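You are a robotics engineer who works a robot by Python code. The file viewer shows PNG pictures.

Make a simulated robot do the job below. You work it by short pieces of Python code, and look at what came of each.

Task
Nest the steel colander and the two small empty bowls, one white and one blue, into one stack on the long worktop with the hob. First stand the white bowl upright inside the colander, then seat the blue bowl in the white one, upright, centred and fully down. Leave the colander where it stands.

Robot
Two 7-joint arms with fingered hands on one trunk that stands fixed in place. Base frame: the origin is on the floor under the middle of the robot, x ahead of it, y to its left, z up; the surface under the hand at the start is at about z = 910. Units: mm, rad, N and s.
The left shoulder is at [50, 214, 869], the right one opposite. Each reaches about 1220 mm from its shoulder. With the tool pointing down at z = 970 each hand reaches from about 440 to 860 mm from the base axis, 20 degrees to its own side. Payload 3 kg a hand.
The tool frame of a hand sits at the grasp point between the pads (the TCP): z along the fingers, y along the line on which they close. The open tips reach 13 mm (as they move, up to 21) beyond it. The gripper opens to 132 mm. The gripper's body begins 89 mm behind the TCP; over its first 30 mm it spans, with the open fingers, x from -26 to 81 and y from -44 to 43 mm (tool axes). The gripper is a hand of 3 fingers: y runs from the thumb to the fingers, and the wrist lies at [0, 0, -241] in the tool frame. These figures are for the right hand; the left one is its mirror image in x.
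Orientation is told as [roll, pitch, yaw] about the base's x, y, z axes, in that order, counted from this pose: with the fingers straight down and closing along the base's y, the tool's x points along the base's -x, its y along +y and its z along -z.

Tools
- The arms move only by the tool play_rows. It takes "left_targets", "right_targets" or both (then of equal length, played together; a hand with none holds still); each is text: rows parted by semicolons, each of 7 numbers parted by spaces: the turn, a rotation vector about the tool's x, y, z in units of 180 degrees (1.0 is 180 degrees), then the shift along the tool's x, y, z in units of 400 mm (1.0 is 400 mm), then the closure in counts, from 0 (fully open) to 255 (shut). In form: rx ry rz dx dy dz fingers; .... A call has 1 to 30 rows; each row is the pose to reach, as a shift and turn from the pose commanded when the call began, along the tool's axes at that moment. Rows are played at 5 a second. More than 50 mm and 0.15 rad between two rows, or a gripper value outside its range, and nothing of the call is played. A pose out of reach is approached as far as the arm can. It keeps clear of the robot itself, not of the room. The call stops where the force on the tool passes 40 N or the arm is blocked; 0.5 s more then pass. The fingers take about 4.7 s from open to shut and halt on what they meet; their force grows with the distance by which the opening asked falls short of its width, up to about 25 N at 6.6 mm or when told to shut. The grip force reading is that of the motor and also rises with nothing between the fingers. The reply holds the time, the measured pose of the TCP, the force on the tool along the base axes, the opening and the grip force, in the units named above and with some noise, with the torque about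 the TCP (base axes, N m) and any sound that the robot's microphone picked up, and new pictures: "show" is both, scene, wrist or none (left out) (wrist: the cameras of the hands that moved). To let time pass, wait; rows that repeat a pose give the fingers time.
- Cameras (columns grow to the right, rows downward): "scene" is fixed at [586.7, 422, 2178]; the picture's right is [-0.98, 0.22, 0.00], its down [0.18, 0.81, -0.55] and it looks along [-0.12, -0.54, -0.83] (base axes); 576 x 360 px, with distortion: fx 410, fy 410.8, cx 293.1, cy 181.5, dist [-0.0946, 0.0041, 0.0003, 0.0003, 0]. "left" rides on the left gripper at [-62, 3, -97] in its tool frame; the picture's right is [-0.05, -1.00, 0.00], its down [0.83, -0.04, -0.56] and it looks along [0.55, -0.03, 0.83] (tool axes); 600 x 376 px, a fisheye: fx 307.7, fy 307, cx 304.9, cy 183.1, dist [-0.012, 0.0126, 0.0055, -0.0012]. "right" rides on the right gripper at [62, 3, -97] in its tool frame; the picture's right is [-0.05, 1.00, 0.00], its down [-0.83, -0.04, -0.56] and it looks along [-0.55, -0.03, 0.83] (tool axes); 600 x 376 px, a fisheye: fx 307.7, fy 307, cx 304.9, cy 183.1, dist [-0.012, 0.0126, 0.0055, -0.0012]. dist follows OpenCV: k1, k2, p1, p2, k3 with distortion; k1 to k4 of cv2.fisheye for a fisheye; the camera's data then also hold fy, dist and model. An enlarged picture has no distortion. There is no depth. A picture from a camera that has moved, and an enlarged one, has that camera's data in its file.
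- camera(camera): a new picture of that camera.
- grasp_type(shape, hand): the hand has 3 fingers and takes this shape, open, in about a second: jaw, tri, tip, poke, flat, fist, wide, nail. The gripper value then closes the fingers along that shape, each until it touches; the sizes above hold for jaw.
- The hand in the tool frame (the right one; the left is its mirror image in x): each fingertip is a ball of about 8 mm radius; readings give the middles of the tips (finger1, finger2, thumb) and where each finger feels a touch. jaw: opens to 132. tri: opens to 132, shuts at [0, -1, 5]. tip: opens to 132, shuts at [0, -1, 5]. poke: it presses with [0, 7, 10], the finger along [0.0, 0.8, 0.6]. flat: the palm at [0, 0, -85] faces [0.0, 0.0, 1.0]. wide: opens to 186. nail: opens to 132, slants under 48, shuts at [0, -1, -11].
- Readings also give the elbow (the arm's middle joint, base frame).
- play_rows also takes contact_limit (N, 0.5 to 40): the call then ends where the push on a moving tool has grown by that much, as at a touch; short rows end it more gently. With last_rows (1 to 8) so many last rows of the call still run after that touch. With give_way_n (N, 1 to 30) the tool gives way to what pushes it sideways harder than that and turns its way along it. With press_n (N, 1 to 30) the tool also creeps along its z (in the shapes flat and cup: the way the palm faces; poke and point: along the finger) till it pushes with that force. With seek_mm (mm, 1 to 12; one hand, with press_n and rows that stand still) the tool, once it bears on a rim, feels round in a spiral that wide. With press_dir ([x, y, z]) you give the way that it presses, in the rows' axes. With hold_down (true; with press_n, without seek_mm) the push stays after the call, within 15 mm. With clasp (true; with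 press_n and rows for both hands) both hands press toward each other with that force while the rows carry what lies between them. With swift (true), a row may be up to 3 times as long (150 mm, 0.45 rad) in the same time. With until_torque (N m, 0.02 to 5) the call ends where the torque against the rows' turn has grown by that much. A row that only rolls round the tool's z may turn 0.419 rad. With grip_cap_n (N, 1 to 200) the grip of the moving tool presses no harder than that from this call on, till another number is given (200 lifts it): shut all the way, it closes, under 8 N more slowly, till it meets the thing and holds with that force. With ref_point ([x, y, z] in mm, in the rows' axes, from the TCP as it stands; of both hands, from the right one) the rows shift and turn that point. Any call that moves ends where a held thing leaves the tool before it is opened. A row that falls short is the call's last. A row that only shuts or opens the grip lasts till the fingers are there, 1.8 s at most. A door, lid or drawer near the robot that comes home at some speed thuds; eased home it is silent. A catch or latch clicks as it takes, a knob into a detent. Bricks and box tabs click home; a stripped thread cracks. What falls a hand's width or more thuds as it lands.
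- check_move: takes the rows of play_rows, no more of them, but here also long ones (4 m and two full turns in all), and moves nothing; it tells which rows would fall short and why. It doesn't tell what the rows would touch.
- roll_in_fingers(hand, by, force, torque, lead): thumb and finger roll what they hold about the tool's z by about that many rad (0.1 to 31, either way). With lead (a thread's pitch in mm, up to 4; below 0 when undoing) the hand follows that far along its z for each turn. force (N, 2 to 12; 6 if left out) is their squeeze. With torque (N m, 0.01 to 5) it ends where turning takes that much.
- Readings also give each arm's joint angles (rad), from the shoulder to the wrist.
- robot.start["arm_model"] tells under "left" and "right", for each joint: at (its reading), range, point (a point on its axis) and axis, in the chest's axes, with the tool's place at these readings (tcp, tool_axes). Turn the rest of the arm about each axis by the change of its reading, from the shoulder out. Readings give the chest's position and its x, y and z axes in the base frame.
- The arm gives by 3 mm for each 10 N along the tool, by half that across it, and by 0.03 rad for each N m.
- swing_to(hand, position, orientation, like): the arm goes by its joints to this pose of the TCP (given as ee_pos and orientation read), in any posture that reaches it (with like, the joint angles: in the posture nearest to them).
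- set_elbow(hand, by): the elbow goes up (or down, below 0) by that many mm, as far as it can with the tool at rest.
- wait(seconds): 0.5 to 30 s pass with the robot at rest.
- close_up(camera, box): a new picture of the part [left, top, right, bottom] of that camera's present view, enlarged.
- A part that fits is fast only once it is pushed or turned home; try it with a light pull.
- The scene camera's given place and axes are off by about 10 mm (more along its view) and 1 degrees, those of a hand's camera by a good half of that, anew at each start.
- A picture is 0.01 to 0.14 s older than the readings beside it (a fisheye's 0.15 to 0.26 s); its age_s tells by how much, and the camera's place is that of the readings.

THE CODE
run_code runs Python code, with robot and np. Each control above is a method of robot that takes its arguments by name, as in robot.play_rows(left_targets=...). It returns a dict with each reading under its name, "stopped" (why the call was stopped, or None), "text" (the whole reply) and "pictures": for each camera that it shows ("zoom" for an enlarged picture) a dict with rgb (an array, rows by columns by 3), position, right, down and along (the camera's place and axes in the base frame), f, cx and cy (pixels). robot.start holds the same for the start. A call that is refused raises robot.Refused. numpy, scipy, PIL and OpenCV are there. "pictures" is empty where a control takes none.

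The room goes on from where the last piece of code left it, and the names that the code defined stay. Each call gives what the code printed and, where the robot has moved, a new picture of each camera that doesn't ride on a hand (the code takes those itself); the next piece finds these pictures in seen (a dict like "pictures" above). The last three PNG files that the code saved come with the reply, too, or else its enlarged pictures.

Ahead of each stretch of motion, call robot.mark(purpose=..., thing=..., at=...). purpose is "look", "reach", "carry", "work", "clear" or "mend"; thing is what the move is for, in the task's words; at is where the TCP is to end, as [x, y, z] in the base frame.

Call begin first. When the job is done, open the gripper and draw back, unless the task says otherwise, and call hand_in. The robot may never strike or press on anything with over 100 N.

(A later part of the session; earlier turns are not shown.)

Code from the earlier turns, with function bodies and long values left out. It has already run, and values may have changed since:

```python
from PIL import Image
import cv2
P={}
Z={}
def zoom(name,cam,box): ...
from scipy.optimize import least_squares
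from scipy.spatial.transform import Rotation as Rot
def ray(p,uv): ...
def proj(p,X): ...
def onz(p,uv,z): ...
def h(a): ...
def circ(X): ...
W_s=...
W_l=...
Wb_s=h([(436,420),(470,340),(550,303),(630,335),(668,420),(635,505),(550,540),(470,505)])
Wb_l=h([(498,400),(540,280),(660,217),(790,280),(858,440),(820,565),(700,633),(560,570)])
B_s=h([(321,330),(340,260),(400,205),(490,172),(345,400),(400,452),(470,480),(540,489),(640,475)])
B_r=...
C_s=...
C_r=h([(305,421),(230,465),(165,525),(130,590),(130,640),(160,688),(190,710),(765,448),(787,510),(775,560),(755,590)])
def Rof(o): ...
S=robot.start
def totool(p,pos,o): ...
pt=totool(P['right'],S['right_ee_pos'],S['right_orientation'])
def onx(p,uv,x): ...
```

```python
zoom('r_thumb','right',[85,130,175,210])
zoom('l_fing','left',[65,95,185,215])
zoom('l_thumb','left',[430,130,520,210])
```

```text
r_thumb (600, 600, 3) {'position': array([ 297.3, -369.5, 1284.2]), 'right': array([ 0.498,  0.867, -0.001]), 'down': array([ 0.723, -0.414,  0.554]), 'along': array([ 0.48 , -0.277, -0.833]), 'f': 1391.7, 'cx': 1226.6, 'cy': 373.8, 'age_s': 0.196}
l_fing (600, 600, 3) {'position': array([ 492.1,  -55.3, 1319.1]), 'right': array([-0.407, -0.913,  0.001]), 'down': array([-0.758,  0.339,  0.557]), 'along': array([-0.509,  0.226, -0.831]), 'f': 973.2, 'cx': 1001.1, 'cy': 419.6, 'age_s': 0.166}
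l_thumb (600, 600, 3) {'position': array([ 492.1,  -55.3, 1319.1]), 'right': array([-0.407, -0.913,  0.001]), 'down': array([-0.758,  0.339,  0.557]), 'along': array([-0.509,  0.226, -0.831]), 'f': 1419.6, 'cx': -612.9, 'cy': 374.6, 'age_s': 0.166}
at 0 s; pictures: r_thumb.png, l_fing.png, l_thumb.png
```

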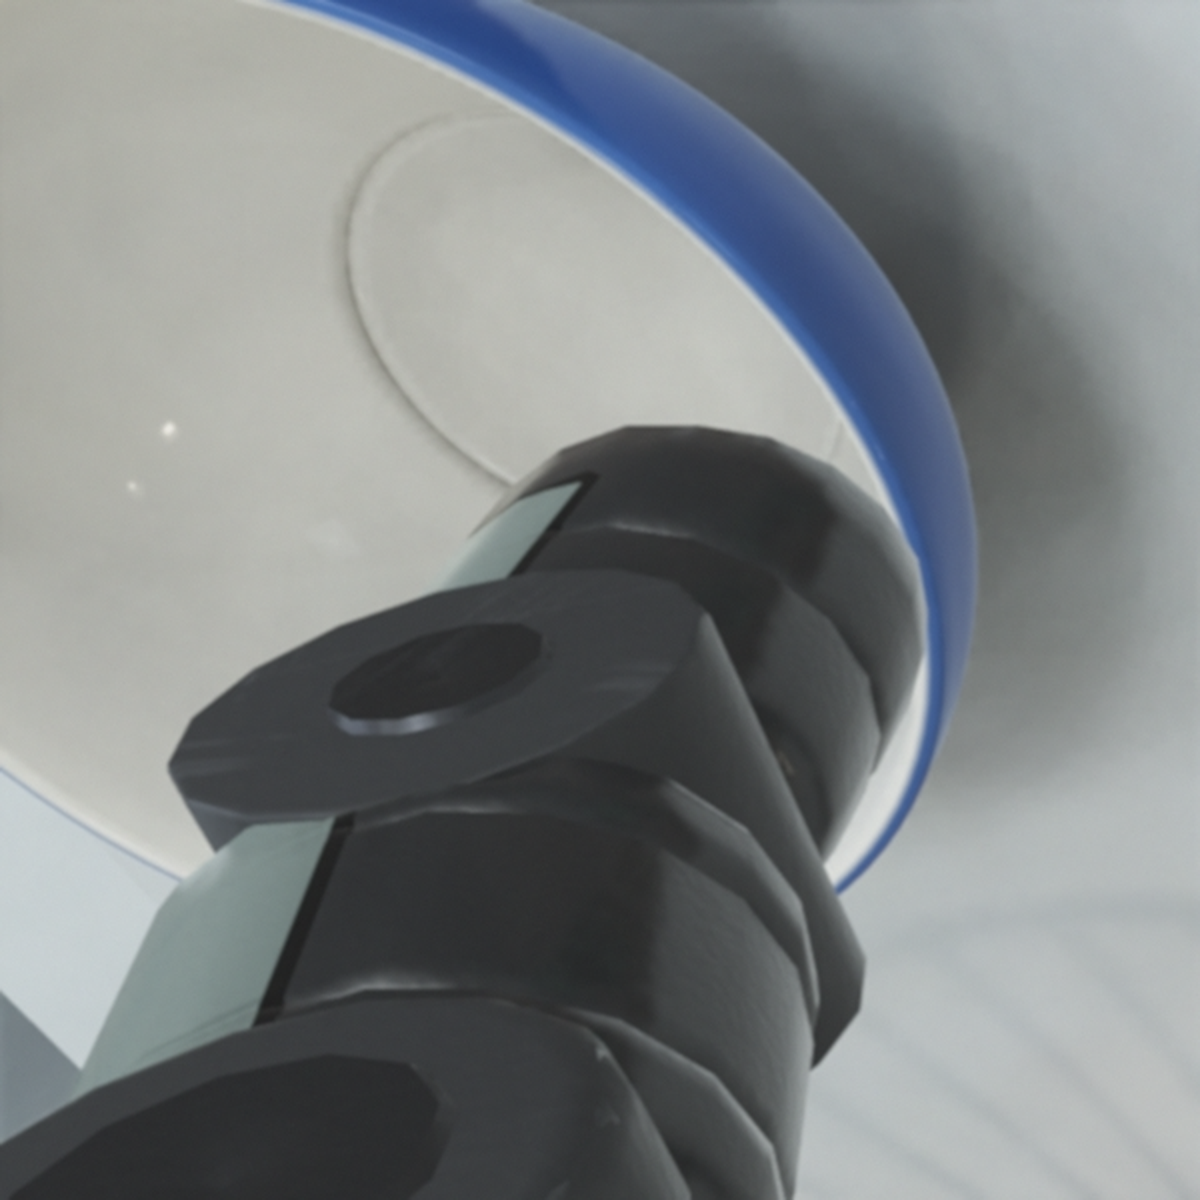

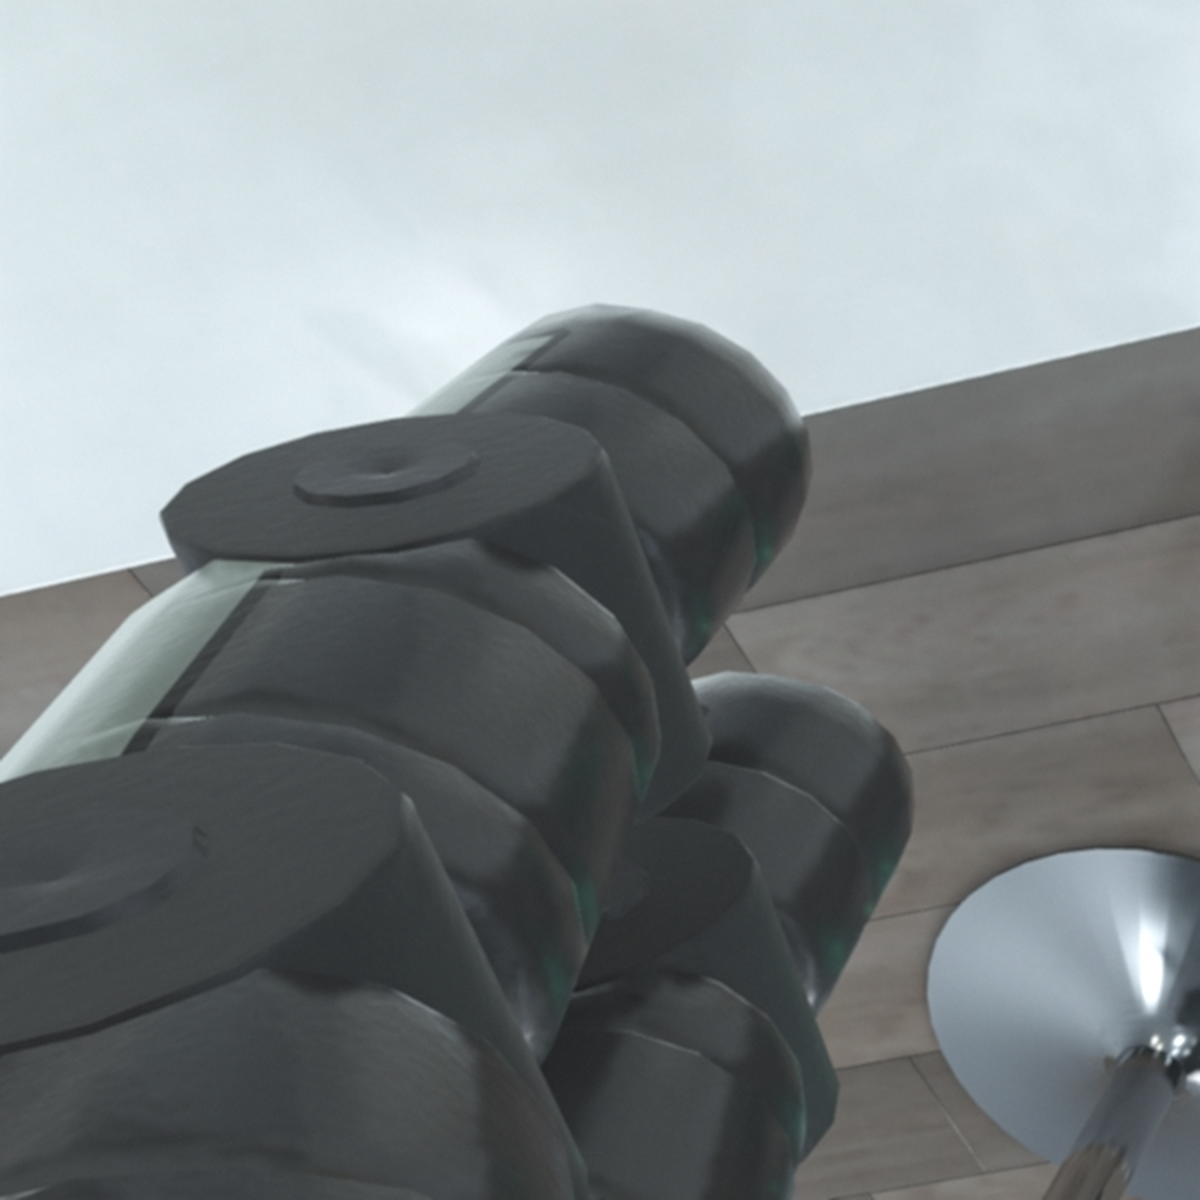

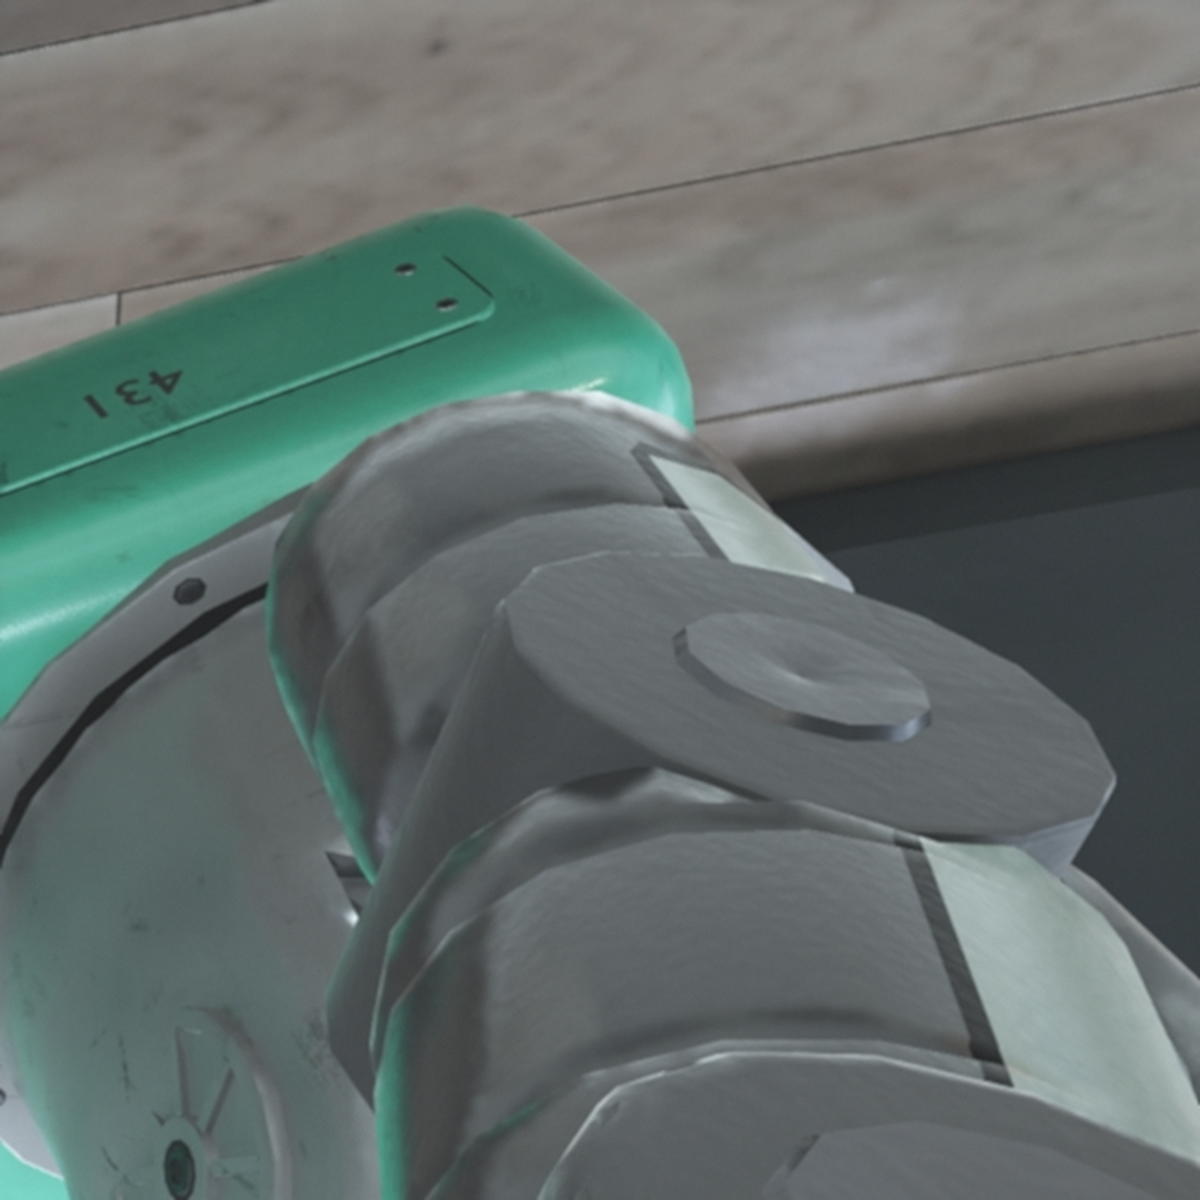

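```python
zoom('s_rtips','scene',[258,105,354,165])
zoom('s_base','scene',[325,262,465,360])
zoom('l_base','left',[260,50,410,180])
```

```text
s_rtips (358, 576, 3) {'position': array([ 586.7,  422. , 2178. ]), 'right': array([-0.975,  0.221,  0.   ]), 'down': array([ 0.184,  0.813, -0.552]), 'along': array([-0.122, -0.538, -0.834]), 'f': 2434.8, 'cx': 210.6, 'cy': 456.1, 'age_s': 0.024}
s_base (358, 576, 3) {'position': array([ 586.7,  422. , 2178. ]), 'right': array([-0.975,  0.221,  0.   ]), 'down': array([ 0.184,  0.813, -0.552]), 'along': array([-0.122, -0.538, -0.834]), 'f': 1412.0, 'cx': -74.2, 'cy': -278.0, 'age_s': 0.024}
l_base (600, 600, 3) {'position': array([ 492.1,  -55.3, 1319.1]), 'right': array([-0.407, -0.913,  0.001]), 'down': array([-0.758,  0.339,  0.557]), 'along': array([-0.509,  0.226, -0.831]), 'f': 1112.6, 'cx': 174.8, 'cy': 575.4, 'age_s': 0.166}
at 0 s; pictures: s_rtips.png, s_base.png, l_base.png
```

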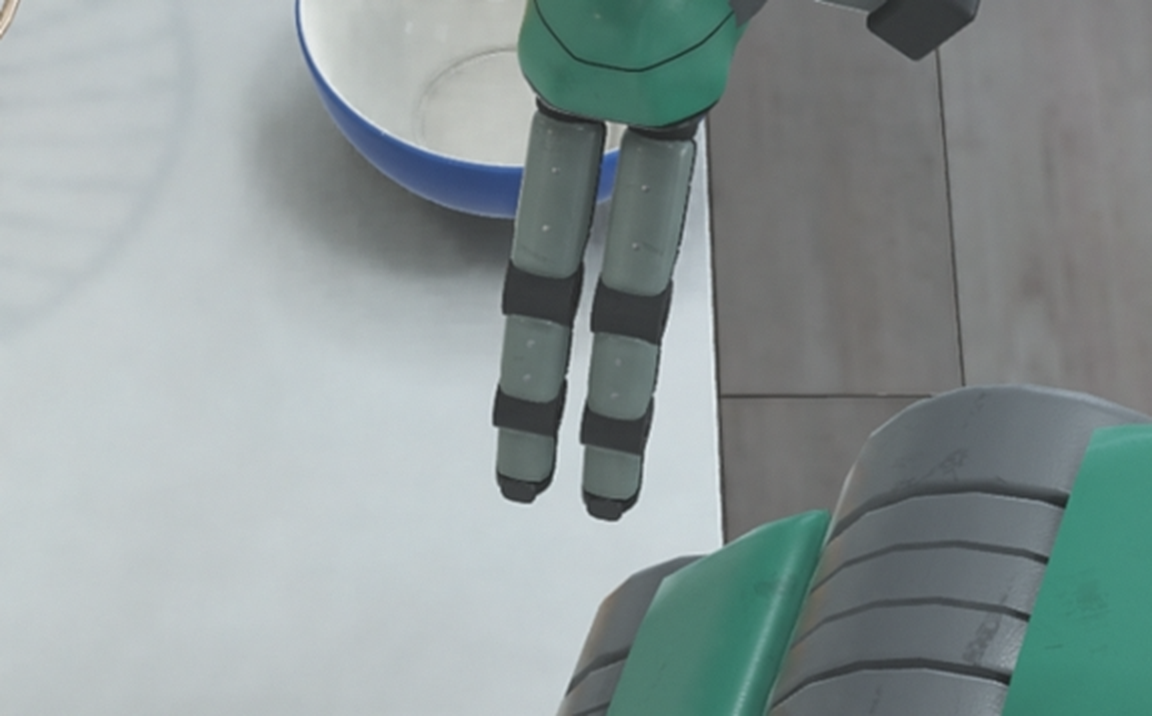

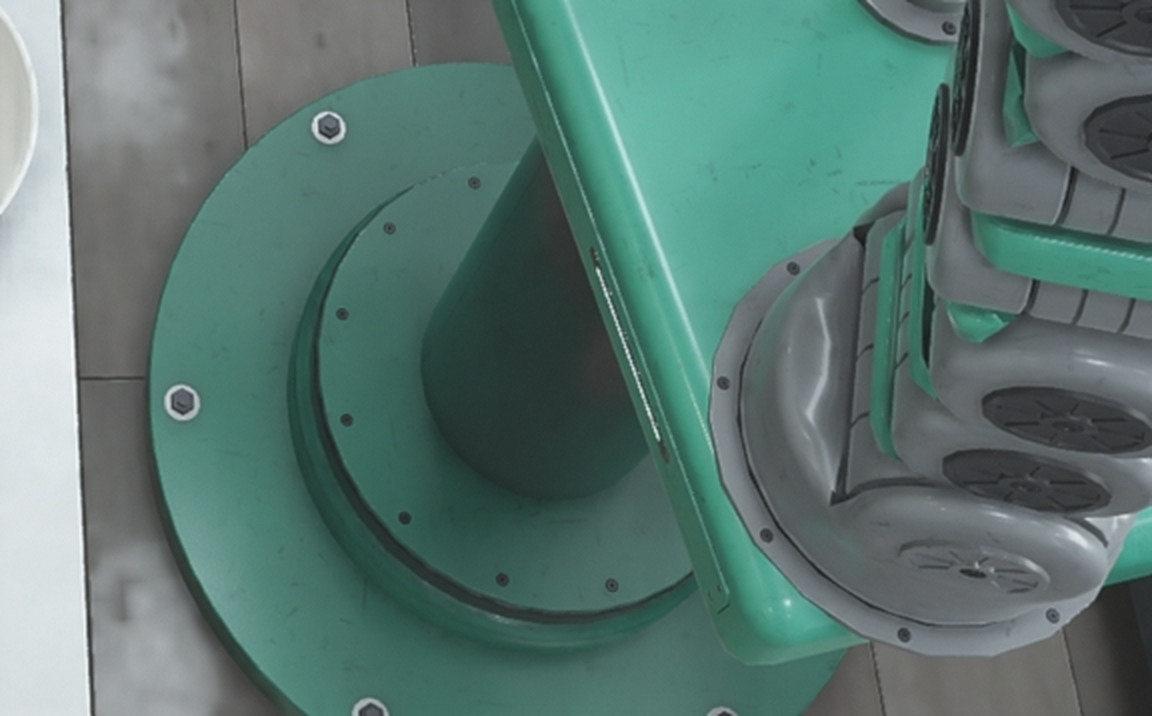

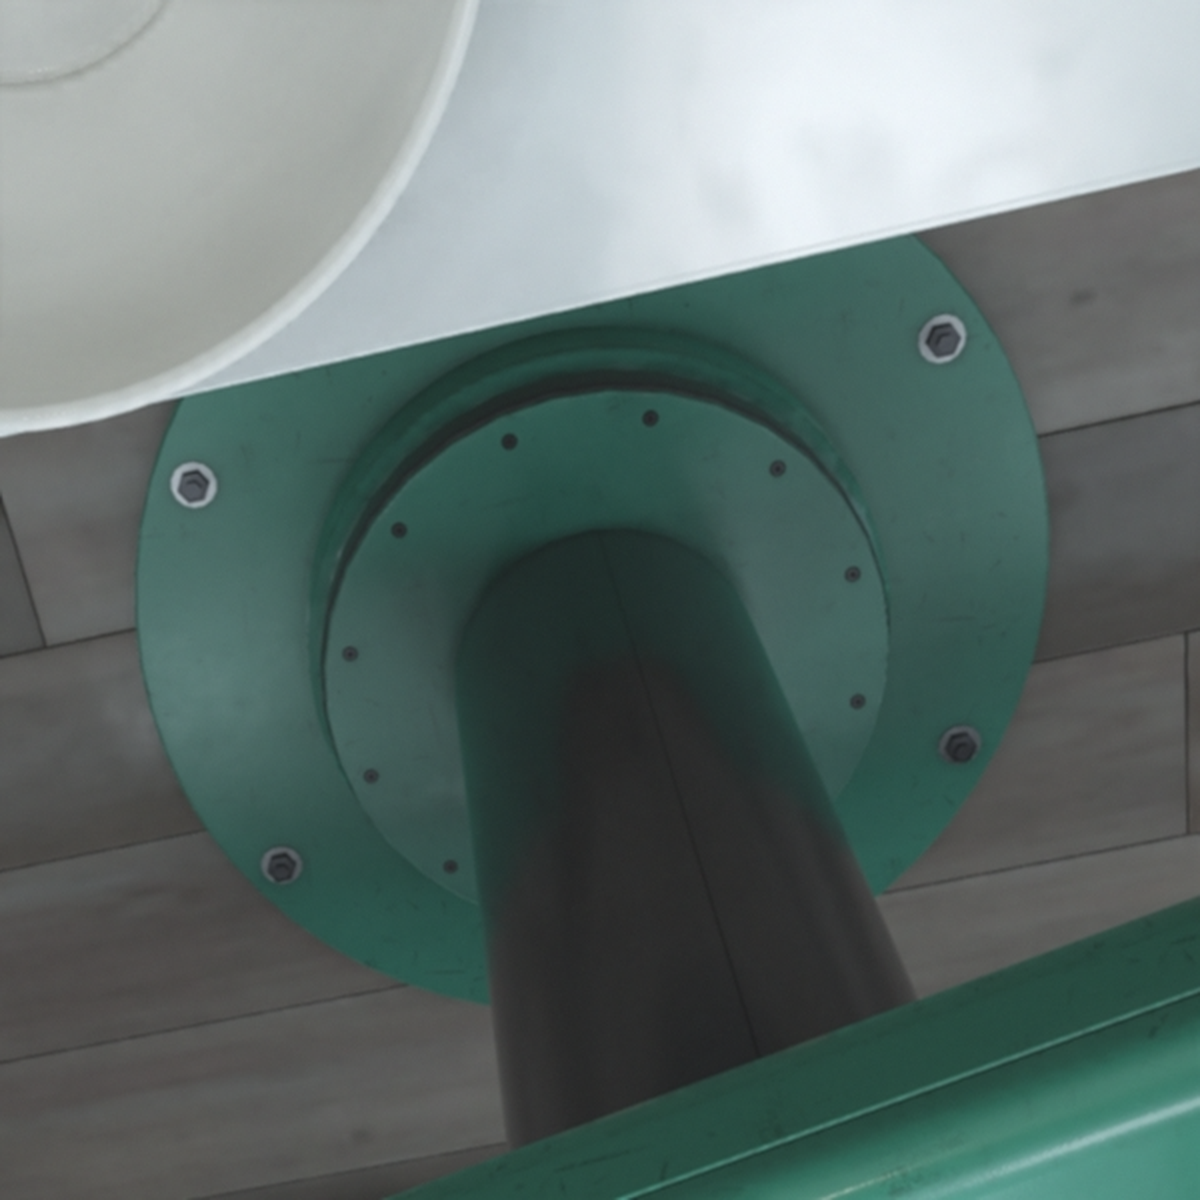

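```python
def corr(p,c):
    # c: 3 shifts, 3 rotations in the camera's own axes
    A=np.stack([p['right'],p['down'],p['along']],1)
    q=dict(p);q['position']=p['position']+A@c[:3]
    B=A@Rot.from_rotvec(c[3:6]).as_matrix()
    q['right'],q['down'],q['along']=B.T
    return q
bol_s=h([(329,128),(182,402),(370,714)]);bol_l=h([(959,746),(942,338),(193,485),(281,865)])
scr_s=h([(474,183),(389,228),(342,314),(346,420),(404,518),(502,580),(611,585)])
scr_l=h([(858,702),(852,574),(778,468),(650,417),(509,441),(399,530),(350,654),(371,776),(450,867)])
for n,u,z in [('s_base',bol_s,30),('l_base',bol_l,30),('s_base',scr_s,120),('l_base',scr_l,120)]:
    X=onz(Z[n],u,z);print(n,circ(X),np.degrees(np.arctan2(X[:,1],X[:,0])))
# nominal camera in the tool frame
NOM={'left':np.array([-62,3,-97.]),'right':np.array([62,3,-97.])}
for hd in ['left','right']:
    R=Rof(S[hd+'_orientation'])
    print(hd,P[hd]['position']-R@NOM[hd],S[hd+'_ee_pos'],np.array(S['arm_model'][hd]['tcp'])+[0,0,954])
```

```text
s_base [-15.7 -16.2 245.    0. ] [-78.892 -18.714  46.114]
l_base [ -4.5   7.9 248.9   0.3] [-135.23   -73.468   48.885  107.396]
s_base [-17.7 -14.9 144.9   0.2] [-97.155 -69.591 -39.873  -7.431  27.265  62.948  97.032]
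l_base [ -5.7   7.1 146.    0.4] [-123.216  -91.885  -60.256  -28.262    3.131   33.814   63.654   92.508  120.854]
left [ 435.601  -29.827 1222.038] [435.9, -29.4, 1221.8] [ 435.2  -30.3 1222.4]
right [ 351.176 -400.123 1187.135] [353.4, -401.0, 1186.0] [ 352.1 -400.3 1186.8]
at 0 s; pictures: none, as the robot has not moved
```

```python
tips_sil={
 ('right','r_fing',(12.3,74.3,4.6)):h([(227,400),(237,352),(270,317),(315,296),(360,289),(400,303)]),
 ('right','r_fing',(-12.3,74.3,4.9)):h([(174,630),(182,593),(210,563),(245,545),(270,541)]),
 ('right','r_thumb',(0,-75,4)):h([(560,450),(625,426),(700,427),(770,438),(840,470),(890,515),(920,570),(926,640)]),
 ('left','l_fing',(-12.3,74.3,4.6)):h([(550,316),(600,304),(650,310),(705,325),(755,358),(795,405),(811,460)]),
 ('left','l_fing',(12.3,74.3,4.9)):h([(725,673),(780,676),(830,689),(875,718),(903,757),(914,800)]),
 ('left','l_thumb',(0,-75,4)):h([(268,620),(275,545),(310,488),(365,440),(440,406),(515,393),(595,391),(665,415)]),
}
tips_sc=[('right','s_rtips',(-12.3,74.3,4.9),h((524,468))),('right','s_rtips',(12.3,74.3,4.6),h((610,486))),
         ('left','s_white',(-12.3,74.3,4.6),h((620,99))),('left','s_white',(12.3,74.3,4.9),h((717,123)))]
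T0={hd:(np.array(S['arm_model'][hd]['tcp'])+[0,0,954],np.array(S['arm_model'][hd]['tool_axes']).T) for hd in ['left','right']}
Bb_r=h([(510,118),(440,120),(380,160),(349,240),(365,335),(420,415),(505,480),(838,430)])
Bb_s=h([(515,47),(460,62),(425,95),(420,130)])
Cb_s=h([(350,480),(372,415),(430,375),(490,366),(560,388),(598,450),(580,525),(520,570),(455,580),(385,552)])
names=['W','Wb','B','Bb','C','Cb']
circ_obs=[('W','s_white',W_s),('W','l_white',W_l),('Wb','s_white',Wb_s),('Wb','l_white',Wb_l),('B','s_blue',B_s),('B','r_blue',B_r),('Bb','r_thumb',Bb_r),('Bb','s_rtips',Bb_s),('C','s_col',C_s),('C','r_col',C_r),('Cb','s_col',Cb_s),
 ('W','r_full',h([(1176,0),(1152,45),(1139,100),(1147,155),(1170,184),(1195,193)]))]
Z['r_full']=P['right'];Z['l_full']=P['left'];Z['s_full']=P['scene']
line_obs=[('front','s_white',h([(842,0),(873,715)])),('front','s_blue',h([(728,440),(742,715)])),('end','s_blue',h([(0,76),(515,74)])),('front','s_base',h([(61,0),(90,715)])),
 ('front','l_white',h([(0,1070),(1199,800)])),('front','l_base',h([(1199,167)])),('front','l_fing',h([(0,596),(1199,328)])),('front','l_full',h([(1195,100)])),
 ('front','r_blue',h([(203,572),(1199,203)])),('front','r_full',h([(755,2)])),('end','r_blue',h([(203,576),(568,935)])),('wall','r_col',h([(0,608),(1199,402)]))]
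pt_obs=[]
def unpack(x):
    d={'s':x[0:6],'l':x[6:12],'r':x[12:18]}
    d['W']=x[18:22];d['Wb']=np.r_[x[18:20],x[22:24]]
    d['B']=x[24:28];d['Bb']=np.r_[x[24:26],x[28:30]]
    d['C']=x[30:34];d['Cb']=np.r_[x[30:32],x[34:36]]
    d['bol']=x[36:39];d['scr']=x[39:42];d['top']=x[42];d['ang']=x[43];d['front'],d['end'],d['wall']=x[44:47];d['rf']=x[47:49]
    return d
def dist_ray(p,uv,X):
    d=ray(p,uv);v=np.atleast_2d(X)-p['position']
    return np.cross(d,v)
def res(x,verbose=False):
    d=unpack(x);o=[]
    cam=lambda n:corr(Z[n],d[n[0]])
    def add(nm,v):
        o.append(np.ravel(v))
        if verbose: print(nm,np.round(np.sqrt(np.mean(np.ravel(v)**2)),2),end='; ')
    add('pri',np.r_[d['s']/[8,8,15,.012,.012,.012],d['l']/[5,5,8,.007,.007,.007],d['r']/[5,5,8,.007,.007,.007],(d['top']-910)/3,(d['rf']-[8,8.8])/.4])
    for (hd,n,c),uv in tips_sil.items():
        R=Rof(S[hd+'_orientation']);X=Z[n]['position']+R@(np.array(c)-NOM[hd])
        add(n,(np.linalg.norm(dist_ray(cam(n),uv,X),axis=1)-d['rf'][int(c[1]<0)])/.7)
    for hd,n,c,uv in tips_sc:
        add(n,dist_ray(cam(n),uv,T0[hd][0]+T0[hd][1]@c)/1.2)
    for k,n,uv in circ_obs:
        c=d[k];X=onz(cam(n),uv,c[2]);add(k+n,(np.linalg.norm(X[:,:2]-c[:2],axis=1)-c[3])/1.3)
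    for k,n,uv in pt_obs:
        add(k+n,dist_ray(cam(n),uv,d[k][:3])/1.)
    for n,uv,k,idx,st in [('s_base',bol_s,'bol',[0,1,2],60),('l_base',bol_l,'bol',[-1,0,2,3],60),('s_base',scr_s,'scr',range(-3,4),30),('l_base',scr_l,'scr',range(-4,5),30)]:
        r,z,a=d[k];a=a+np.radians(st)*np.array(idx)
        add(n,dist_ray(cam(n),uv,np.c_[r*np.cos(a),r*np.sin(a),z+0*a])/2.)
    nn=np.array([np.cos(d['ang']),np.sin(d['ang']),0]);ee=np.array([-nn[1],nn[0],0])
    for k,n,uv in line_obs:
        X=onz(cam(n),uv,d['top']);add(k+n,(X@(ee if k=='end' else nn)-d[k])/1.5)
    return np.concatenate(o)
x0=np.r_[np.zeros(18),493,4,975,75,918,34,313,-690,970,73,918,30,765,-370,1030,120,930,55,247,30,np.radians(-73),145,120,0,910,-.21,390,-790,985,8,8.8]
sol=least_squares(res,x0,x_scale='jac');D=unpack(sol.x);res(sol.x,True);print()
sd=unpack(np.sqrt(np.diag(np.linalg.inv(sol.jac.T@sol.jac))))
for k in D: print(k,D[k],sd[k])
cam=lambda n:corr(Z[n],D[n[0]])
nn=np.array([np.cos(D['ang']),np.sin(D['ang']),0]);ee=np.array([-nn[1],nn[0],0])
for z in [1350,1400,1450,1500,1550,1600]:
    X=np.r_[onz(cam('s_col'),h([(411,0),(287,715)]),z),onz(cam('s_cab'),h([(649,0),(542,597)]),z)]
    print('cab',z,X@nn,X@ee)
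print(D['C'][:3]@nn,D['C'][:3]@ee)
```

```text
pri 0.71; r_fing 0.47; r_fing 0.54; r_thumb 0.3; l_fing 0.65; l_fing 0.7; l_thumb 0.27; s_rtips 0.18; s_rtips 0.59; s_white 0.22; s_white 0.54; Ws_white 0.6; Wl_white 0.3; Wbs_white 0.55; Wbl_white 0.17; Bs_blue 0.33; Br_blue 0.41; Bbr_thumb 0.37; Bbs_rtips 0.48; Cs_col 0.39; Cr_col 0.51; Cbs_col 0.96; Wr_full 0.99; s_base 0.32; l_base 0.15; s_base 0.1; l_base 0.11; fronts_white 0.14; fronts_blue 0.39; ends_blue 0.39; fronts_base 0.28; frontl_white 0.11; frontl_base 0.13; frontl_fing 0.1; frontl_full 0.43; frontr_blue 0.27; frontr_full 0.01; endr_blue 0.33; wallr_col 0.37; 
s [ 1.356  3.682 -4.469 -0.006 -0.008 -0.009] [1.947 1.979 2.725 0.001 0.002 0.002]
l [1.36  4.376 1.711 0.002 0.003 0.007] [0.356 0.446 0.52  0.002 0.001 0.002]
r [  8.447   4.847 -10.649   0.002  -0.003  -0.005] [0.458 0.541 0.547 0.003 0.002 0.002]
W [488.725   2.215 977.66   74.722] [0.744 0.475 1.09  0.289]
Wb [488.725   2.215 923.028  34.329] [0.744 0.475 2.23  0.356]
B [ 315.804 -689.729  979.234   74.15 ] [1.013 2.881 2.807 0.575]
Bb [ 315.804 -689.729  920.456   33.967] [1.013 2.881 3.342 0.562]
C [ 766.199 -360.115 1036.981  119.435] [1.37  1.012 1.214 0.437]
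Cb [ 766.199 -360.115  933.335   52.815] [1.37  1.012 1.582 0.435]
bol [243.63   56.46   -1.282] [1.423 8.197 0.004]
scr [142.86  146.795   0.   ] [0.823 7.16  0.004]
top 910.3838755485377 2.3551903269242342
ang -0.21068910003251679 0.0018548110343599342
front 386.7829253966204 0.8273863686628601
end -801.0965095375835 3.4999960872178795
wall 993.5572324419659 4.873627038686832
rf [7.881 8.962] [0.262 0.258]
cab 1350 [751.949 751.512 751.877 752.992] [-114.818  129.284 -777.007 -245.193]
cab 1400 [735.813 735.402 735.745 736.793] [ -75.301  154.091 -697.585 -197.819]
cab 1450 [719.677 719.292 719.613 720.594] [ -35.784  178.897 -618.162 -150.446]
cab 1500 [703.54  703.182 703.481 704.395] [   3.732  203.704 -538.74  -103.072]
cab 1550 [687.404 687.072 687.349 688.195] [  43.249  228.51  -459.318  -55.699]
cab 1600 [671.267 670.962 671.217 671.996] [  82.766  253.316 -379.895   -8.325]
824.5682425101087 -191.91321437124918
at 0 s; pictures: none, as the robot has not moved
```

```python
def toolcam(n,hd,o=None):
    o=S[hd+'_orientation'] if o is None else o
    R=Rof(o);pos=Z[n]['position']-R@NOM[hd]
    return totool(cam(n),pos,o)
for xx in [21,22,23]:
    print('finger',xx,onx(toolcam('r_fing','right'),h([(453,402),(555,670),(590,435),(320,398),(770,745),(358,640)]),xx)[:,1:].round(1).tolist())
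for xx in [10,11,12]:
    print('thumb',xx,onx(toolcam('r_blue','right'),h([(732,752),(626,988),(610,795),(852,730),(445,1072),(808,925)]),xx)[:,1:].round(1).tolist())
    print('thumbL',xx,onx(toolcam('l_thumb','left'),h([(806,668)]),-xx)[:,1:].round(1).tolist(),onx(toolcam('l_full','left'),h([(1020,462)]),-xx)[:,1:].round(1).tolist())
print('base f',onx(toolcam('r_col','right'),h([(135,890),(340,652),(715,990),(430,930)]),12)[:,1:])
print('base t',onx(toolcam('r_full','right'),h([(90,750),(240,670),(355,735)]),0)[:,1:])
# bowl profile from silhouettes
def minr(p,uv,c,zs):
    return np.array([np.linalg.norm(onz(p,uv,z)[:,:2]-c[:2],axis=1).min() for z in zs])
from scipy.interpolate import splprep,splev
def dens(a):
    t,_=splprep(np.array(a,float).T,s=0);return np.array(splev(np.linspace(0,1,200),t)).T
zs=np.arange(915,980,5)
print(zs)
print(minr(cam('r_blue'),h(dens([(440,462),(500,430),(580,418),(670,422),(760,443),(840,483),(905,540),(955,610),(978,690),(970,765),(940,825)])),D['B'],zs).round(1))
print(minr(cam('s_blue'),h(dens([(322,345),(335,395),(370,455),(420,503),(480,531),(540,540)])),D['B'],zs).round(1))
zs2=np.arange(935,1040,10);print(zs2)
print(minr(cam('r_col'),h(dens([(360,284),(300,303),(245,332),(195,380),(158,432),(140,495),(139,555)])),D['C'],zs2).round(1))
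print('col inner',np.linalg.norm(onz(cam('s_col'),h([(460,114),(640,175),(707,310),(655,465),(420,590)]),1037)[:,:2]-D['C'][:2],axis=1))
print('handle',onz(cam('s_col'),h([(725,326),(797,365),(750,466),(670,466)]),1037))
for z in [1080,1110]:
    X=onz(cam('s_full'),h([(380,505),(475,505),(470,660),(365,655),(433,487)]),z);print('toaster',z,X[:,:2].round().tolist(),X@nn,X@ee)
X=onz(cam('r_full'),h([(1090,400),(1100,310),(1130,270)]),925);print(X,X@nn,X@ee)
print(D['W'][:3]@nn,D['W'][:3]@ee,D['B'][:3]@nn,D['B'][:3]@ee)
print('fruit',circ(onz(cam('s_cab'),h([(553,575),(620,470),(740,438),(850,475),(884,545),(830,640),(690,688),(590,650)]),1000)),circ(onz(cam('r_full'),h([(295,515),(370,510),(450,545),(510,590),(523,630),(490,665),(400,673),(330,645)]),1000)))
zoom('r_white','right',[540,0,600,110])
```

```text
finger 21 [[69.7, -18.3], [59.0, -49.0], [75.2, -23.9], [61.7, -16.8], [64.8, -55.4], [51.0, -45.8]]
finger 22 [[68.3, -20.4], [57.8, -50.4], [73.7, -25.9], [60.5, -18.9], [63.6, -56.6], [50.1, -47.3]]
finger 23 [[66.9, -22.5], [56.7, -51.8], [72.2, -27.8], [59.3, -21.1], [62.3, -57.9], [49.2, -48.7]]
thumb 10 [[-70.2, -17.2], [-58.6, -47.1], [-76.6, -23.3], [-61.4, -14.2], [-64.9, -54.3], [-49.9, -41.1]]
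thumbL 10 [[-70.0, -17.4]] [[-57.7, -46.8]]
thumb 11 [[-68.7, -18.9], [-57.3, -48.2], [-74.9, -24.9], [-60.1, -15.9], [-63.5, -55.3], [-48.7, -42.4]]
thumbL 11 [[-68.5, -19.1]] [[-56.5, -47.9]]
thumb 12 [[-67.2, -20.6], [-56.0, -49.4], [-73.3, -26.5], [-58.7, -17.7], [-62.0, -56.3], [-47.6, -43.6]]
thumbL 12 [[-67.0, -20.8]] [[-55.2, -49.0]]
base f [[ 20.769 -88.803]
 [ 31.955 -79.505]
 [ 40.686 -92.16 ]
 [ 31.445 -90.234]]
base t [[-57.34  -96.242]
 [-38.505 -79.173]
 [-20.057 -85.117]]
[915 920 925 930 935 940 945 950 955 960 965 970 975]
[40.5 44.3 48.  51.8 55.6 59.4 63.1 66.8 69.3 71.3 72.7 73.7 74.2]
[39.2 43.6 48.  52.4 56.7 60.8 63.8 66.3 68.6 70.5 72.2 73.5 74.3]
[ 935  945  955  965  975  985  995 1005 1015 1025 1035]
[ 58.4  69.7  79.9  88.6  96.8 102.3 105.6 107.9 109.7 113.4 118.9]
col inner [110.258 111.182 112.281 114.086 114.351]
handle [[ 648.319 -340.548 1037.   ]
 [ 622.767 -316.309 1037.   ]
 [ 646.781 -274.163 1037.   ]
 [ 677.097 -280.671 1037.   ]]
toaster 1080 [[782.0, -99.0], [646.0, -71.0], [684.0, 146.0], [820.0, 112.0], [703.0, -111.0]] [785.59  646.947 638.575 778.516 710.807] [ 67.025  66.149 285.88  281.337  38.048]
toaster 1110 [[777.0, -84.0], [645.0, -57.0], [682.0, 154.0], [814.0, 121.0], [700.0, -97.0]] [777.368 642.507 634.364 770.487 704.625] [ 79.953  79.101 292.838 288.419  51.766]
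[[ 770.986 -104.547  925.   ]
 [ 668.008  -90.035  925.   ]
 [ 643.315  -52.088  925.   ]] [775.801 672.066 639.983] [59.004 51.66  83.603]
477.4542429632056 104.37495787321852 453.06683353641944 -608.4319887727712
fruit [ 593.3 -758.9  126.2    2.5] [ 595.1 -767.6  129.3    3.2]
r_white (600, 600, 3) {'position': array([ 297.3, -369.5, 1284.2]), 'right': array([ 0.498,  0.867, -0.001]), 'down': array([ 0.723, -0.414,  0.554]), 'along': array([ 0.48 , -0.277, -0.833]), 'f': 777.2, 'cx': -757.3, 'cy': 838.4, 'age_s': 0.196}
at 0 s; pictures: r_white.png
```

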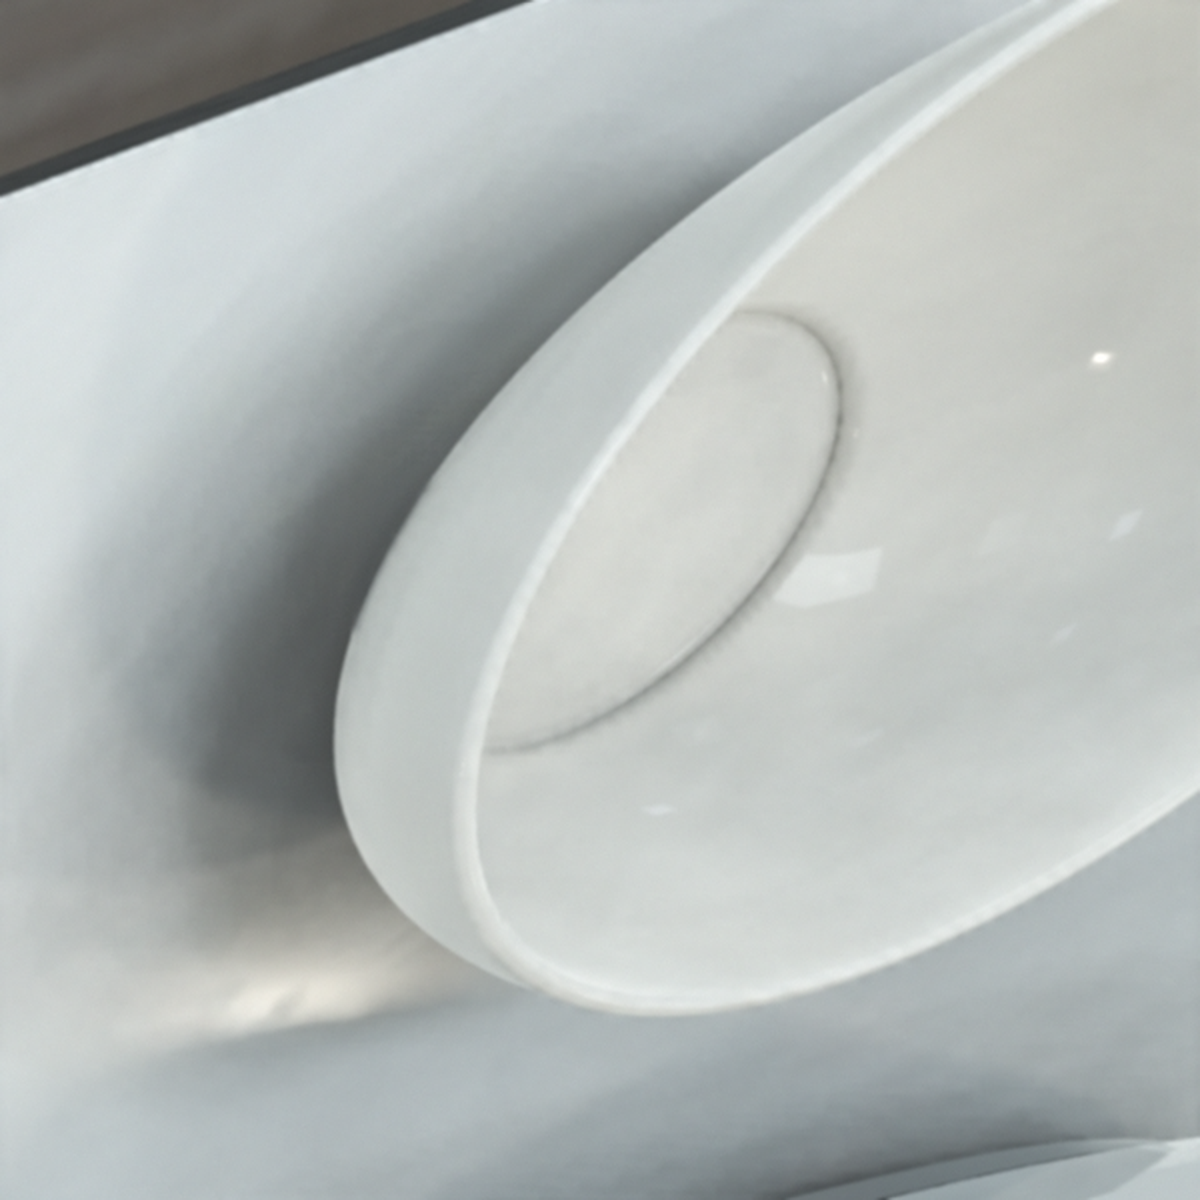

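```python
from scipy.spatial.transform import Slerp
def Rg(phi,t):
    # tool y toward azimuth phi (deg), fingers leaning toward it by t (deg)
    phi,t=np.radians([phi,t]);u=np.array([np.cos(phi),np.sin(phi),0]);up=np.array([0,0,1.])
    z=u*np.sin(t)-up*np.cos(t);y=u*np.cos(t)+up*np.sin(t)
    return np.stack([np.cross(y,z),y,z],1)
def U(phi): return np.array([np.cos(np.radians(phi)),np.sin(np.radians(phi)),0])
def grasp_pose(c,zrim,phi,t,depth=16,r=69.8):
    R=Rg(phi,t);p=np.array([c[0],c[1],zrim-depth])-r*U(phi)
    return p-R@np.array([0,-.5,4.5]),R
CMD={hd:(T0[hd][0].copy(),Rot.from_matrix(T0[hd][1]).as_matrix()) for hd in T0}
def rows(hd,poses):
    p0,R0=CMD[hd];out=[]
    for p,R,g in poses:
        rv=Rot.from_matrix(R0.T@R).as_rotvec()/np.pi;d=R0.T@(p-p0)/400
        out.append(' '.join(f'{v:.5f}' for v in np.r_[rv,d])+f' {int(round(g))}')
    return '; '.join(out)
def fk(hd,q):
    s=1 if hd=='left' else -1
    p=np.array([50,s*213.8,954.]);R=Rot.from_rotvec([0,0,s*q[0]]).as_matrix();H=[]
    def step(ax,a,L):
        nonlocal p,R
        H.append((p.copy(),R@np.array(ax,float)));R=R@Rot.from_rotvec(np.array(ax,float)*a).as_matrix();p=p+R[:,2]*L
    for _ in range(3): step([0,1,0],q[1],75.8)
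    for _ in range(2): step([-s,0,0],q[2],75.8)
    for _ in range(4): step([0,1,0],q[3],75.8)
    step([0,0,-s],q[4],65.5)
    for L in [75.8,75.8,241.4]: step([0,1,0],q[5],L)
    R=R@Rot.from_rotvec([0,0,-s*q[6]+np.pi/2]).as_matrix()
    return p,R,H
for hd in T0:
    p,R,H=fk(hd,S['arm_model'][hd]['at']);print(p,T0[hd][0],Rot.from_matrix(R.T@T0[hd][1]).as_rotvec())
def ik(hd,p,R,q0):
    rg=np.array(S['arm_model'][hd]['range'])
    def f(q):
        a,B,_=fk(hd,q);return np.r_[a-p,300*Rot.from_matrix(B.T@R).as_rotvec(),2*(q-q0)*[1,3,4,4,1,3,1]]
    s=least_squares(f,np.clip(q0,rg[:,0]+1e-4,rg[:,1]-1e-4),bounds=rg.T);return s.x,np.linalg.norm(s.fun[:6])
qL=np.array(S['arm_model']['left']['at']);qR=np.array(S['arm_model']['right']['at'])
for phi in [-25,0,20]:
    g=grasp_pose(D['W'],978,phi,12);print(phi,g[0],ik('left',*g,qL))
for phi in [-38,-25,-12]:
  for t in [6,12]:
    g=grasp_pose(D['C'][:3]+10*U(phi),1001,phi,t);q,e=ik('left',*g,qL);print(phi,t,g[0],q,round(e,1),[(round(a@nn),round(a[2])) for a,_ in fk('left',q)[2][-4:]])
gW=grasp_pose(D['W'],978,-15,12);pl=grasp_pose(D['C'][:3]+10*U(-25),1001,-25,8)
print(robot.check_move(left_targets=rows('left',[(gW[0]-45*gW[1][:,2],gW[1],190),(*gW,190),(gW[0]+[20,-60,150],gW[1],255),(pl[0]+[-80,40,125],Rg(-25,12),255),(pl[0]+[0,0,50],Rg(-25,12),255),(*pl,255)]))['text'])
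```

```text
[ 435.365  -30.394 1222.747] [ 435.2  -30.3 1222.4] [-0. -0.  0.]
[ 352.305 -400.494 1187.125] [ 352.1 -400.3 1186.8] [-0.  0. -0.]
-25 [425.06   31.903 966.506] (array([-0.489, -0.006,  0.107,  0.568, -0.346,  0.234,  0.279]), np.float64(0.06664308452718823))
0 [418.478   2.215 966.506] (array([-0.624,  0.009,  0.031,  0.553, -0.27 ,  0.249,  0.802]), np.float64(0.05672800020675299))
20 [422.715 -21.811 966.506] (array([-0.685,  0.037, -0.021,  0.523, -0.186,  0.281,  1.158]), np.float64(0.05088645298563009))
-38 6 [ 719.097 -323.315  989.528] [-0.676  0.461 -0.001 -0.097 -0.001  0.647  0.013] 43.4 [(533, 1235), (582, 1271), (649, 1265), (700, 1216)]
-38 12 [ 718.724 -323.023  989.506] [-0.676  0.461 -0.001 -0.095 -0.003  0.627  0.014] 21.1 [(533, 1235), (582, 1270), (650, 1266), (702, 1218)]
-25 6 [ 712.026 -334.853  989.528] [-0.7    0.462 -0.002 -0.097 -0.03   0.646  0.254] 45.4 [(526, 1235), (574, 1270), (641, 1265), (692, 1215)]
-25 12 [ 711.597 -334.653  989.506] [-0.709  0.461 -0.005 -0.095 -0.06   0.627  0.256] 23.8 [(522, 1234), (571, 1269), (638, 1265), (691, 1217)]
-12 6 [ 707.732 -347.687  989.528] [-0.723  0.462 -0.004 -0.097 -0.056  0.644  0.494] 50.7 [(519, 1233), (567, 1269), (634, 1263), (685, 1213)]
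-12 12 [ 707.269 -347.589  989.506] [-0.74   0.462 -0.008 -0.095 -0.112  0.626  0.496] 31.2 [(513, 1232), (560, 1267), (627, 1262), (681, 1215)]
left hand would fall short: row 4, 5, 6 (row 4: joint 6 at its end (1 is at the shoulder); short by 10.0 mm and 0.0 rad; no clear posture reaches the last pose from here; it does with the tool turned by [-0.105, -0.244, 0.0] rad about the base axes)
left fingertips at the last pose, as now bent (base frame): [[774.0, -377.0, 995.0], [784.0, -355.0, 995.0], [645.0, -304.0, 975.0]]
at 0 s; pictures: scene
```

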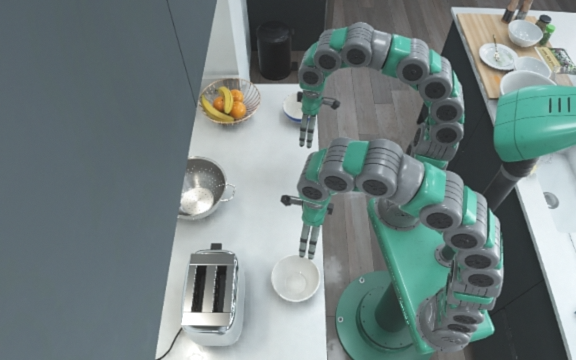

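```python
for phi in [10,26,45,63]:
    g=grasp_pose(D['W'],978,phi,12);print('white',phi,g[0],ik('right',*g,qR))
for phi in [-61,-40,-20]:
    g=grasp_pose(D['B'],979,phi,10);print('blue',phi,g[0],ik('right',*g,qR))
phi=-12
for off,zr,t in [(-200,1125,12),(-120,1125,12),(-70,1120,12),(-70,1120,18),(-30,1085,12),(0,1055,12),(8,1020,12),(8,1001,12),(8,1008,6),(0,1014,3),(0,1060,6)]:
    g=grasp_pose(D['C'][:3]+off*U(phi),zr,phi,t);q,e=ik('right',*g,qR);print(off,zr,t,g[0],q,round(e,1),[(round(a@nn),round(a[2])) for a,_ in fk('right',q)[2][-4:]])
```

```text
white 10 [419.545  -9.983 966.506] (array([-0.514,  0.001, -0.138,  0.56 ,  0.307,  0.24 ,  0.155]), np.float64(0.07585663024258865))
white 26 [425.587 -28.579 966.506] (array([-0.429, -0.004, -0.091,  0.566,  0.289,  0.232, -0.213]), np.float64(0.0663145208237047))
white 45 [439.053 -47.457 966.506] (array([-0.323,  0.005, -0.033,  0.558,  0.241,  0.24 , -0.623]), np.float64(0.052743248941276036))
white 63 [456.833 -60.375 966.506] (array([-0.25 ,  0.025,  0.014,  0.536,  0.183,  0.264, -0.974]), np.float64(0.04113898546574763))
blue -61 [ 281.825 -628.428  967.518] (array([ 1.09 ,  0.049, -0.049,  0.507,  0.136,  0.265, -0.089]), np.float64(0.044141176565290804))
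blue -40 [ 262.113 -644.677  967.518] (array([ 1.16 ,  0.058,  0.009,  0.498,  0.083,  0.274, -0.518]), np.float64(0.03579427287966307))
blue -20 [ 249.942 -665.757  967.518] (array([ 1.198,  0.078,  0.063,  0.472,  0.017,  0.302, -0.894]), np.float64(0.02907052920920979))
-200 1125 12 [ 501.858 -303.927 1113.506] [ 0.254  0.    -0.053  0.429  0.121  0.406 -0.064] 0.0 [(331, 1461), (396, 1451), (460, 1412), (504, 1350)]
-120 1125 12 [ 580.11  -320.56  1113.506] [ 0.235  0.07  -0.029  0.358  0.06   0.429 -0.018] 0.0 [(407, 1452), (473, 1447), (539, 1410), (584, 1350)]
-70 1120 12 [ 629.017 -330.956 1108.506] [ 0.213  0.116 -0.01   0.31   0.019  0.447  0.003] 0.0 [(455, 1440), (520, 1439), (588, 1405), (634, 1345)]
-70 1120 18 [ 628.559 -330.858 1108.434] [ 0.232  0.088 -0.027  0.353  0.057  0.384 -0.016] 0.0 [(428, 1439), (494, 1432), (561, 1396), (609, 1338)]
-30 1085 12 [ 668.143 -339.272 1073.506] [ 0.198  0.154  0.001  0.293 -0.004  0.433  0.011] 0.0 [(497, 1410), (562, 1406), (629, 1370), (674, 1310)]
0 1055 12 [ 697.488 -345.509 1043.506] [ 0.186  0.184  0.01   0.278 -0.021  0.423  0.015] 0.0 [(528, 1384), (593, 1378), (659, 1341), (704, 1280)]
8 1020 12 [ 705.313 -347.173 1008.506] [ 0.188  0.196  0.009  0.292 -0.019  0.393  0.015] 0.0 [(541, 1360), (606, 1348), (669, 1307), (712, 1245)]
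8 1001 12 [ 705.313 -347.173  989.506] [ 0.192  0.198  0.007  0.303 -0.014  0.374  0.014] 0.0 [(545, 1348), (608, 1332), (670, 1289), (712, 1226)]
8 1008 6 [ 705.776 -347.271  996.528] [ 0.167  0.227  0.024  0.25  -0.04   0.452  0.016] 0.0 [(568, 1349), (633, 1341), (698, 1301), (738, 1237)]
0 1014 3 [ 698.182 -345.657 1002.52 ] [ 0.16   0.234  0.028  0.232 -0.044  0.486  0.015] 0.0 [(573, 1352), (639, 1348), (703, 1309), (742, 1244)]
0 1060 6 [ 697.951 -345.608 1048.528] [ 0.161  0.216  0.026  0.223 -0.043  0.499  0.015] 0.0 [(553, 1383), (619, 1385), (686, 1351), (730, 1289)]
at 0 s; pictures: none, as the robot has not moved
```

```python
def ease(n):
    s=np.arange(1,n+1)/n;return s*s*(3-2*s)
def bez(pts,s):
    pts=[np.array(p,float) for p in pts]
    while len(pts)>1: pts=[a*(1-s)+b*s for a,b in zip(pts,pts[1:])]
    return pts[0]
def slerp(Ra,Rb,s): return Ra@Rot.from_rotvec(Rot.from_matrix(Ra.T@Rb).as_rotvec()*s).as_matrix()
GR={'left':0,'right':0}
def show(r,hd='right'):
    print('t',r['time_s'],'stopped:',r['stopped'])
    for l in r['text'].split('\n'):
        if not l.startswith(('left' if hd=='right' else 'right','chest','time_s')): print(' ',l)
def play(right=None,left=None,**kw):
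    a={}
    if right: a['right_targets']=rows('right',right)
    if left: a['left_targets']=rows('left',left)
    r=robot.play_rows(**a,**kw)
    for hd,ps in [('right',right),('left',left)]:
        if ps:
            GR[hd]=ps[-1][2]
            CMD[hd]=(np.array(r[hd+'_ee_pos'],float),Rof(r[hd+'_orientation'])) if r['stopped'] else (ps[-1][0].copy(),ps[-1][1].copy())
    global LAST;LAST=r
    show(r);print('cmd',CMD['right'][0],'fk',fk('right',r['right_joint angles'])[0])
    return r
gW=grasp_pose(D['W'],978,26,12)
pre=gW[0]-55*gW[1][:,2]
p0,R0=CMD['right'];N=20
RP=[(bez([p0,p0+[15,150,0],pre-110*gW[1][:,2],pre],s),slerp(R0,gW[1],s),185*min(1,(i+1)/17)) for i,s in enumerate(ease(N))]
l0,LR0=CMD['left'];sh=np.array([50,213.8,0]);LP=[]
for s in list(ease(12))+[1]*(N-12):
    Q=Rot.from_rotvec([0,0,np.radians(37)*s]).as_matrix();LP.append((sh+Q@(l0-sh),Q@LR0,0))
def body(hd,q):
    p,R,H=fk(hd,q);return np.array([a for a,_ in H]+[p-R[:,2]*d for d in (160,80,0)])
qa,qb=qR.copy(),qL.copy();dm=[]
for a,b in zip(RP,LP):
    qa,e1=ik('right',a[0],a[1],qa);qb,e2=ik('left',b[0],b[1],qb)
    dm.append(np.linalg.norm(body('right',qa)[:,None]-body('left',qb)[None],axis=2).min())
print(np.round(dm))
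ck=robot.check_move(left_targets=rows('left',LP),right_targets=rows('right',RP));print(ck['text'])
if min(dm)>230 and 'fall short' not in ck['text']:
    robot.mark(purpose='reach',thing='white bowl',at=gW[0].round(1).tolist())
    r=play(right=RP,left=LP)
    def snap(name,c):
        p=robot.camera(camera=c)['pictures'][c];Z[name]=p
        im=Image.fromarray(p['rgb']);im.resize((im.width*2,im.height*2),Image.LANCZOS).save(name+'.png');return p
    snap('r_pre','right')
```

```text
[376. 385. 397. 407. 412. 417. 422. 426. 423. 411. 397. 380. 363. 347. 338. 331. 327. 325. 325. 325.]
every row is in reach
left fingertips at the last pose, as now bent (base frame): [[504.0, 326.0, 1217.0], [480.0, 321.0, 1217.0], [518.0, 177.0, 1218.0]]
right fingertips at the last pose, as now bent (base frame): [[476.0, 9.0, 1031.0], [487.0, -12.0, 1031.0], [350.0, -65.0, 1001.0]]
t 4.4 stopped: None
  right_ee_pos: [415.2, -33.9, 1019.4]
  right_orientation: [0.206, -0.001, -1.115]
  right_contact_force: [0.5, 0.8, -0.5]
  right_moment: [-0.02, -0.01, 0.01]
  right_grip_width: 35.7
  right_grip_force: 0.0
  right_shape: jaw
  right_fingertips: [[12.1, 26.2, 5.9], [-12.2, 25.4, 5.3], [0.6, -26.4, 4.0]]
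  right_joint angles: [-0.286, -0.045, -0.339, 0.534, 0.826, 0.363, -0.574]
  right_elbow: [136.3, -46.1, 1410.7]
  right joints allow a turn about the tool's z of: [0.524, -3.665]
cmd [ 415.31   -33.592 1020.304] fk [ 415.57   -33.966 1020.725]
at 4 s; pictures: scene, r_pre.png
```

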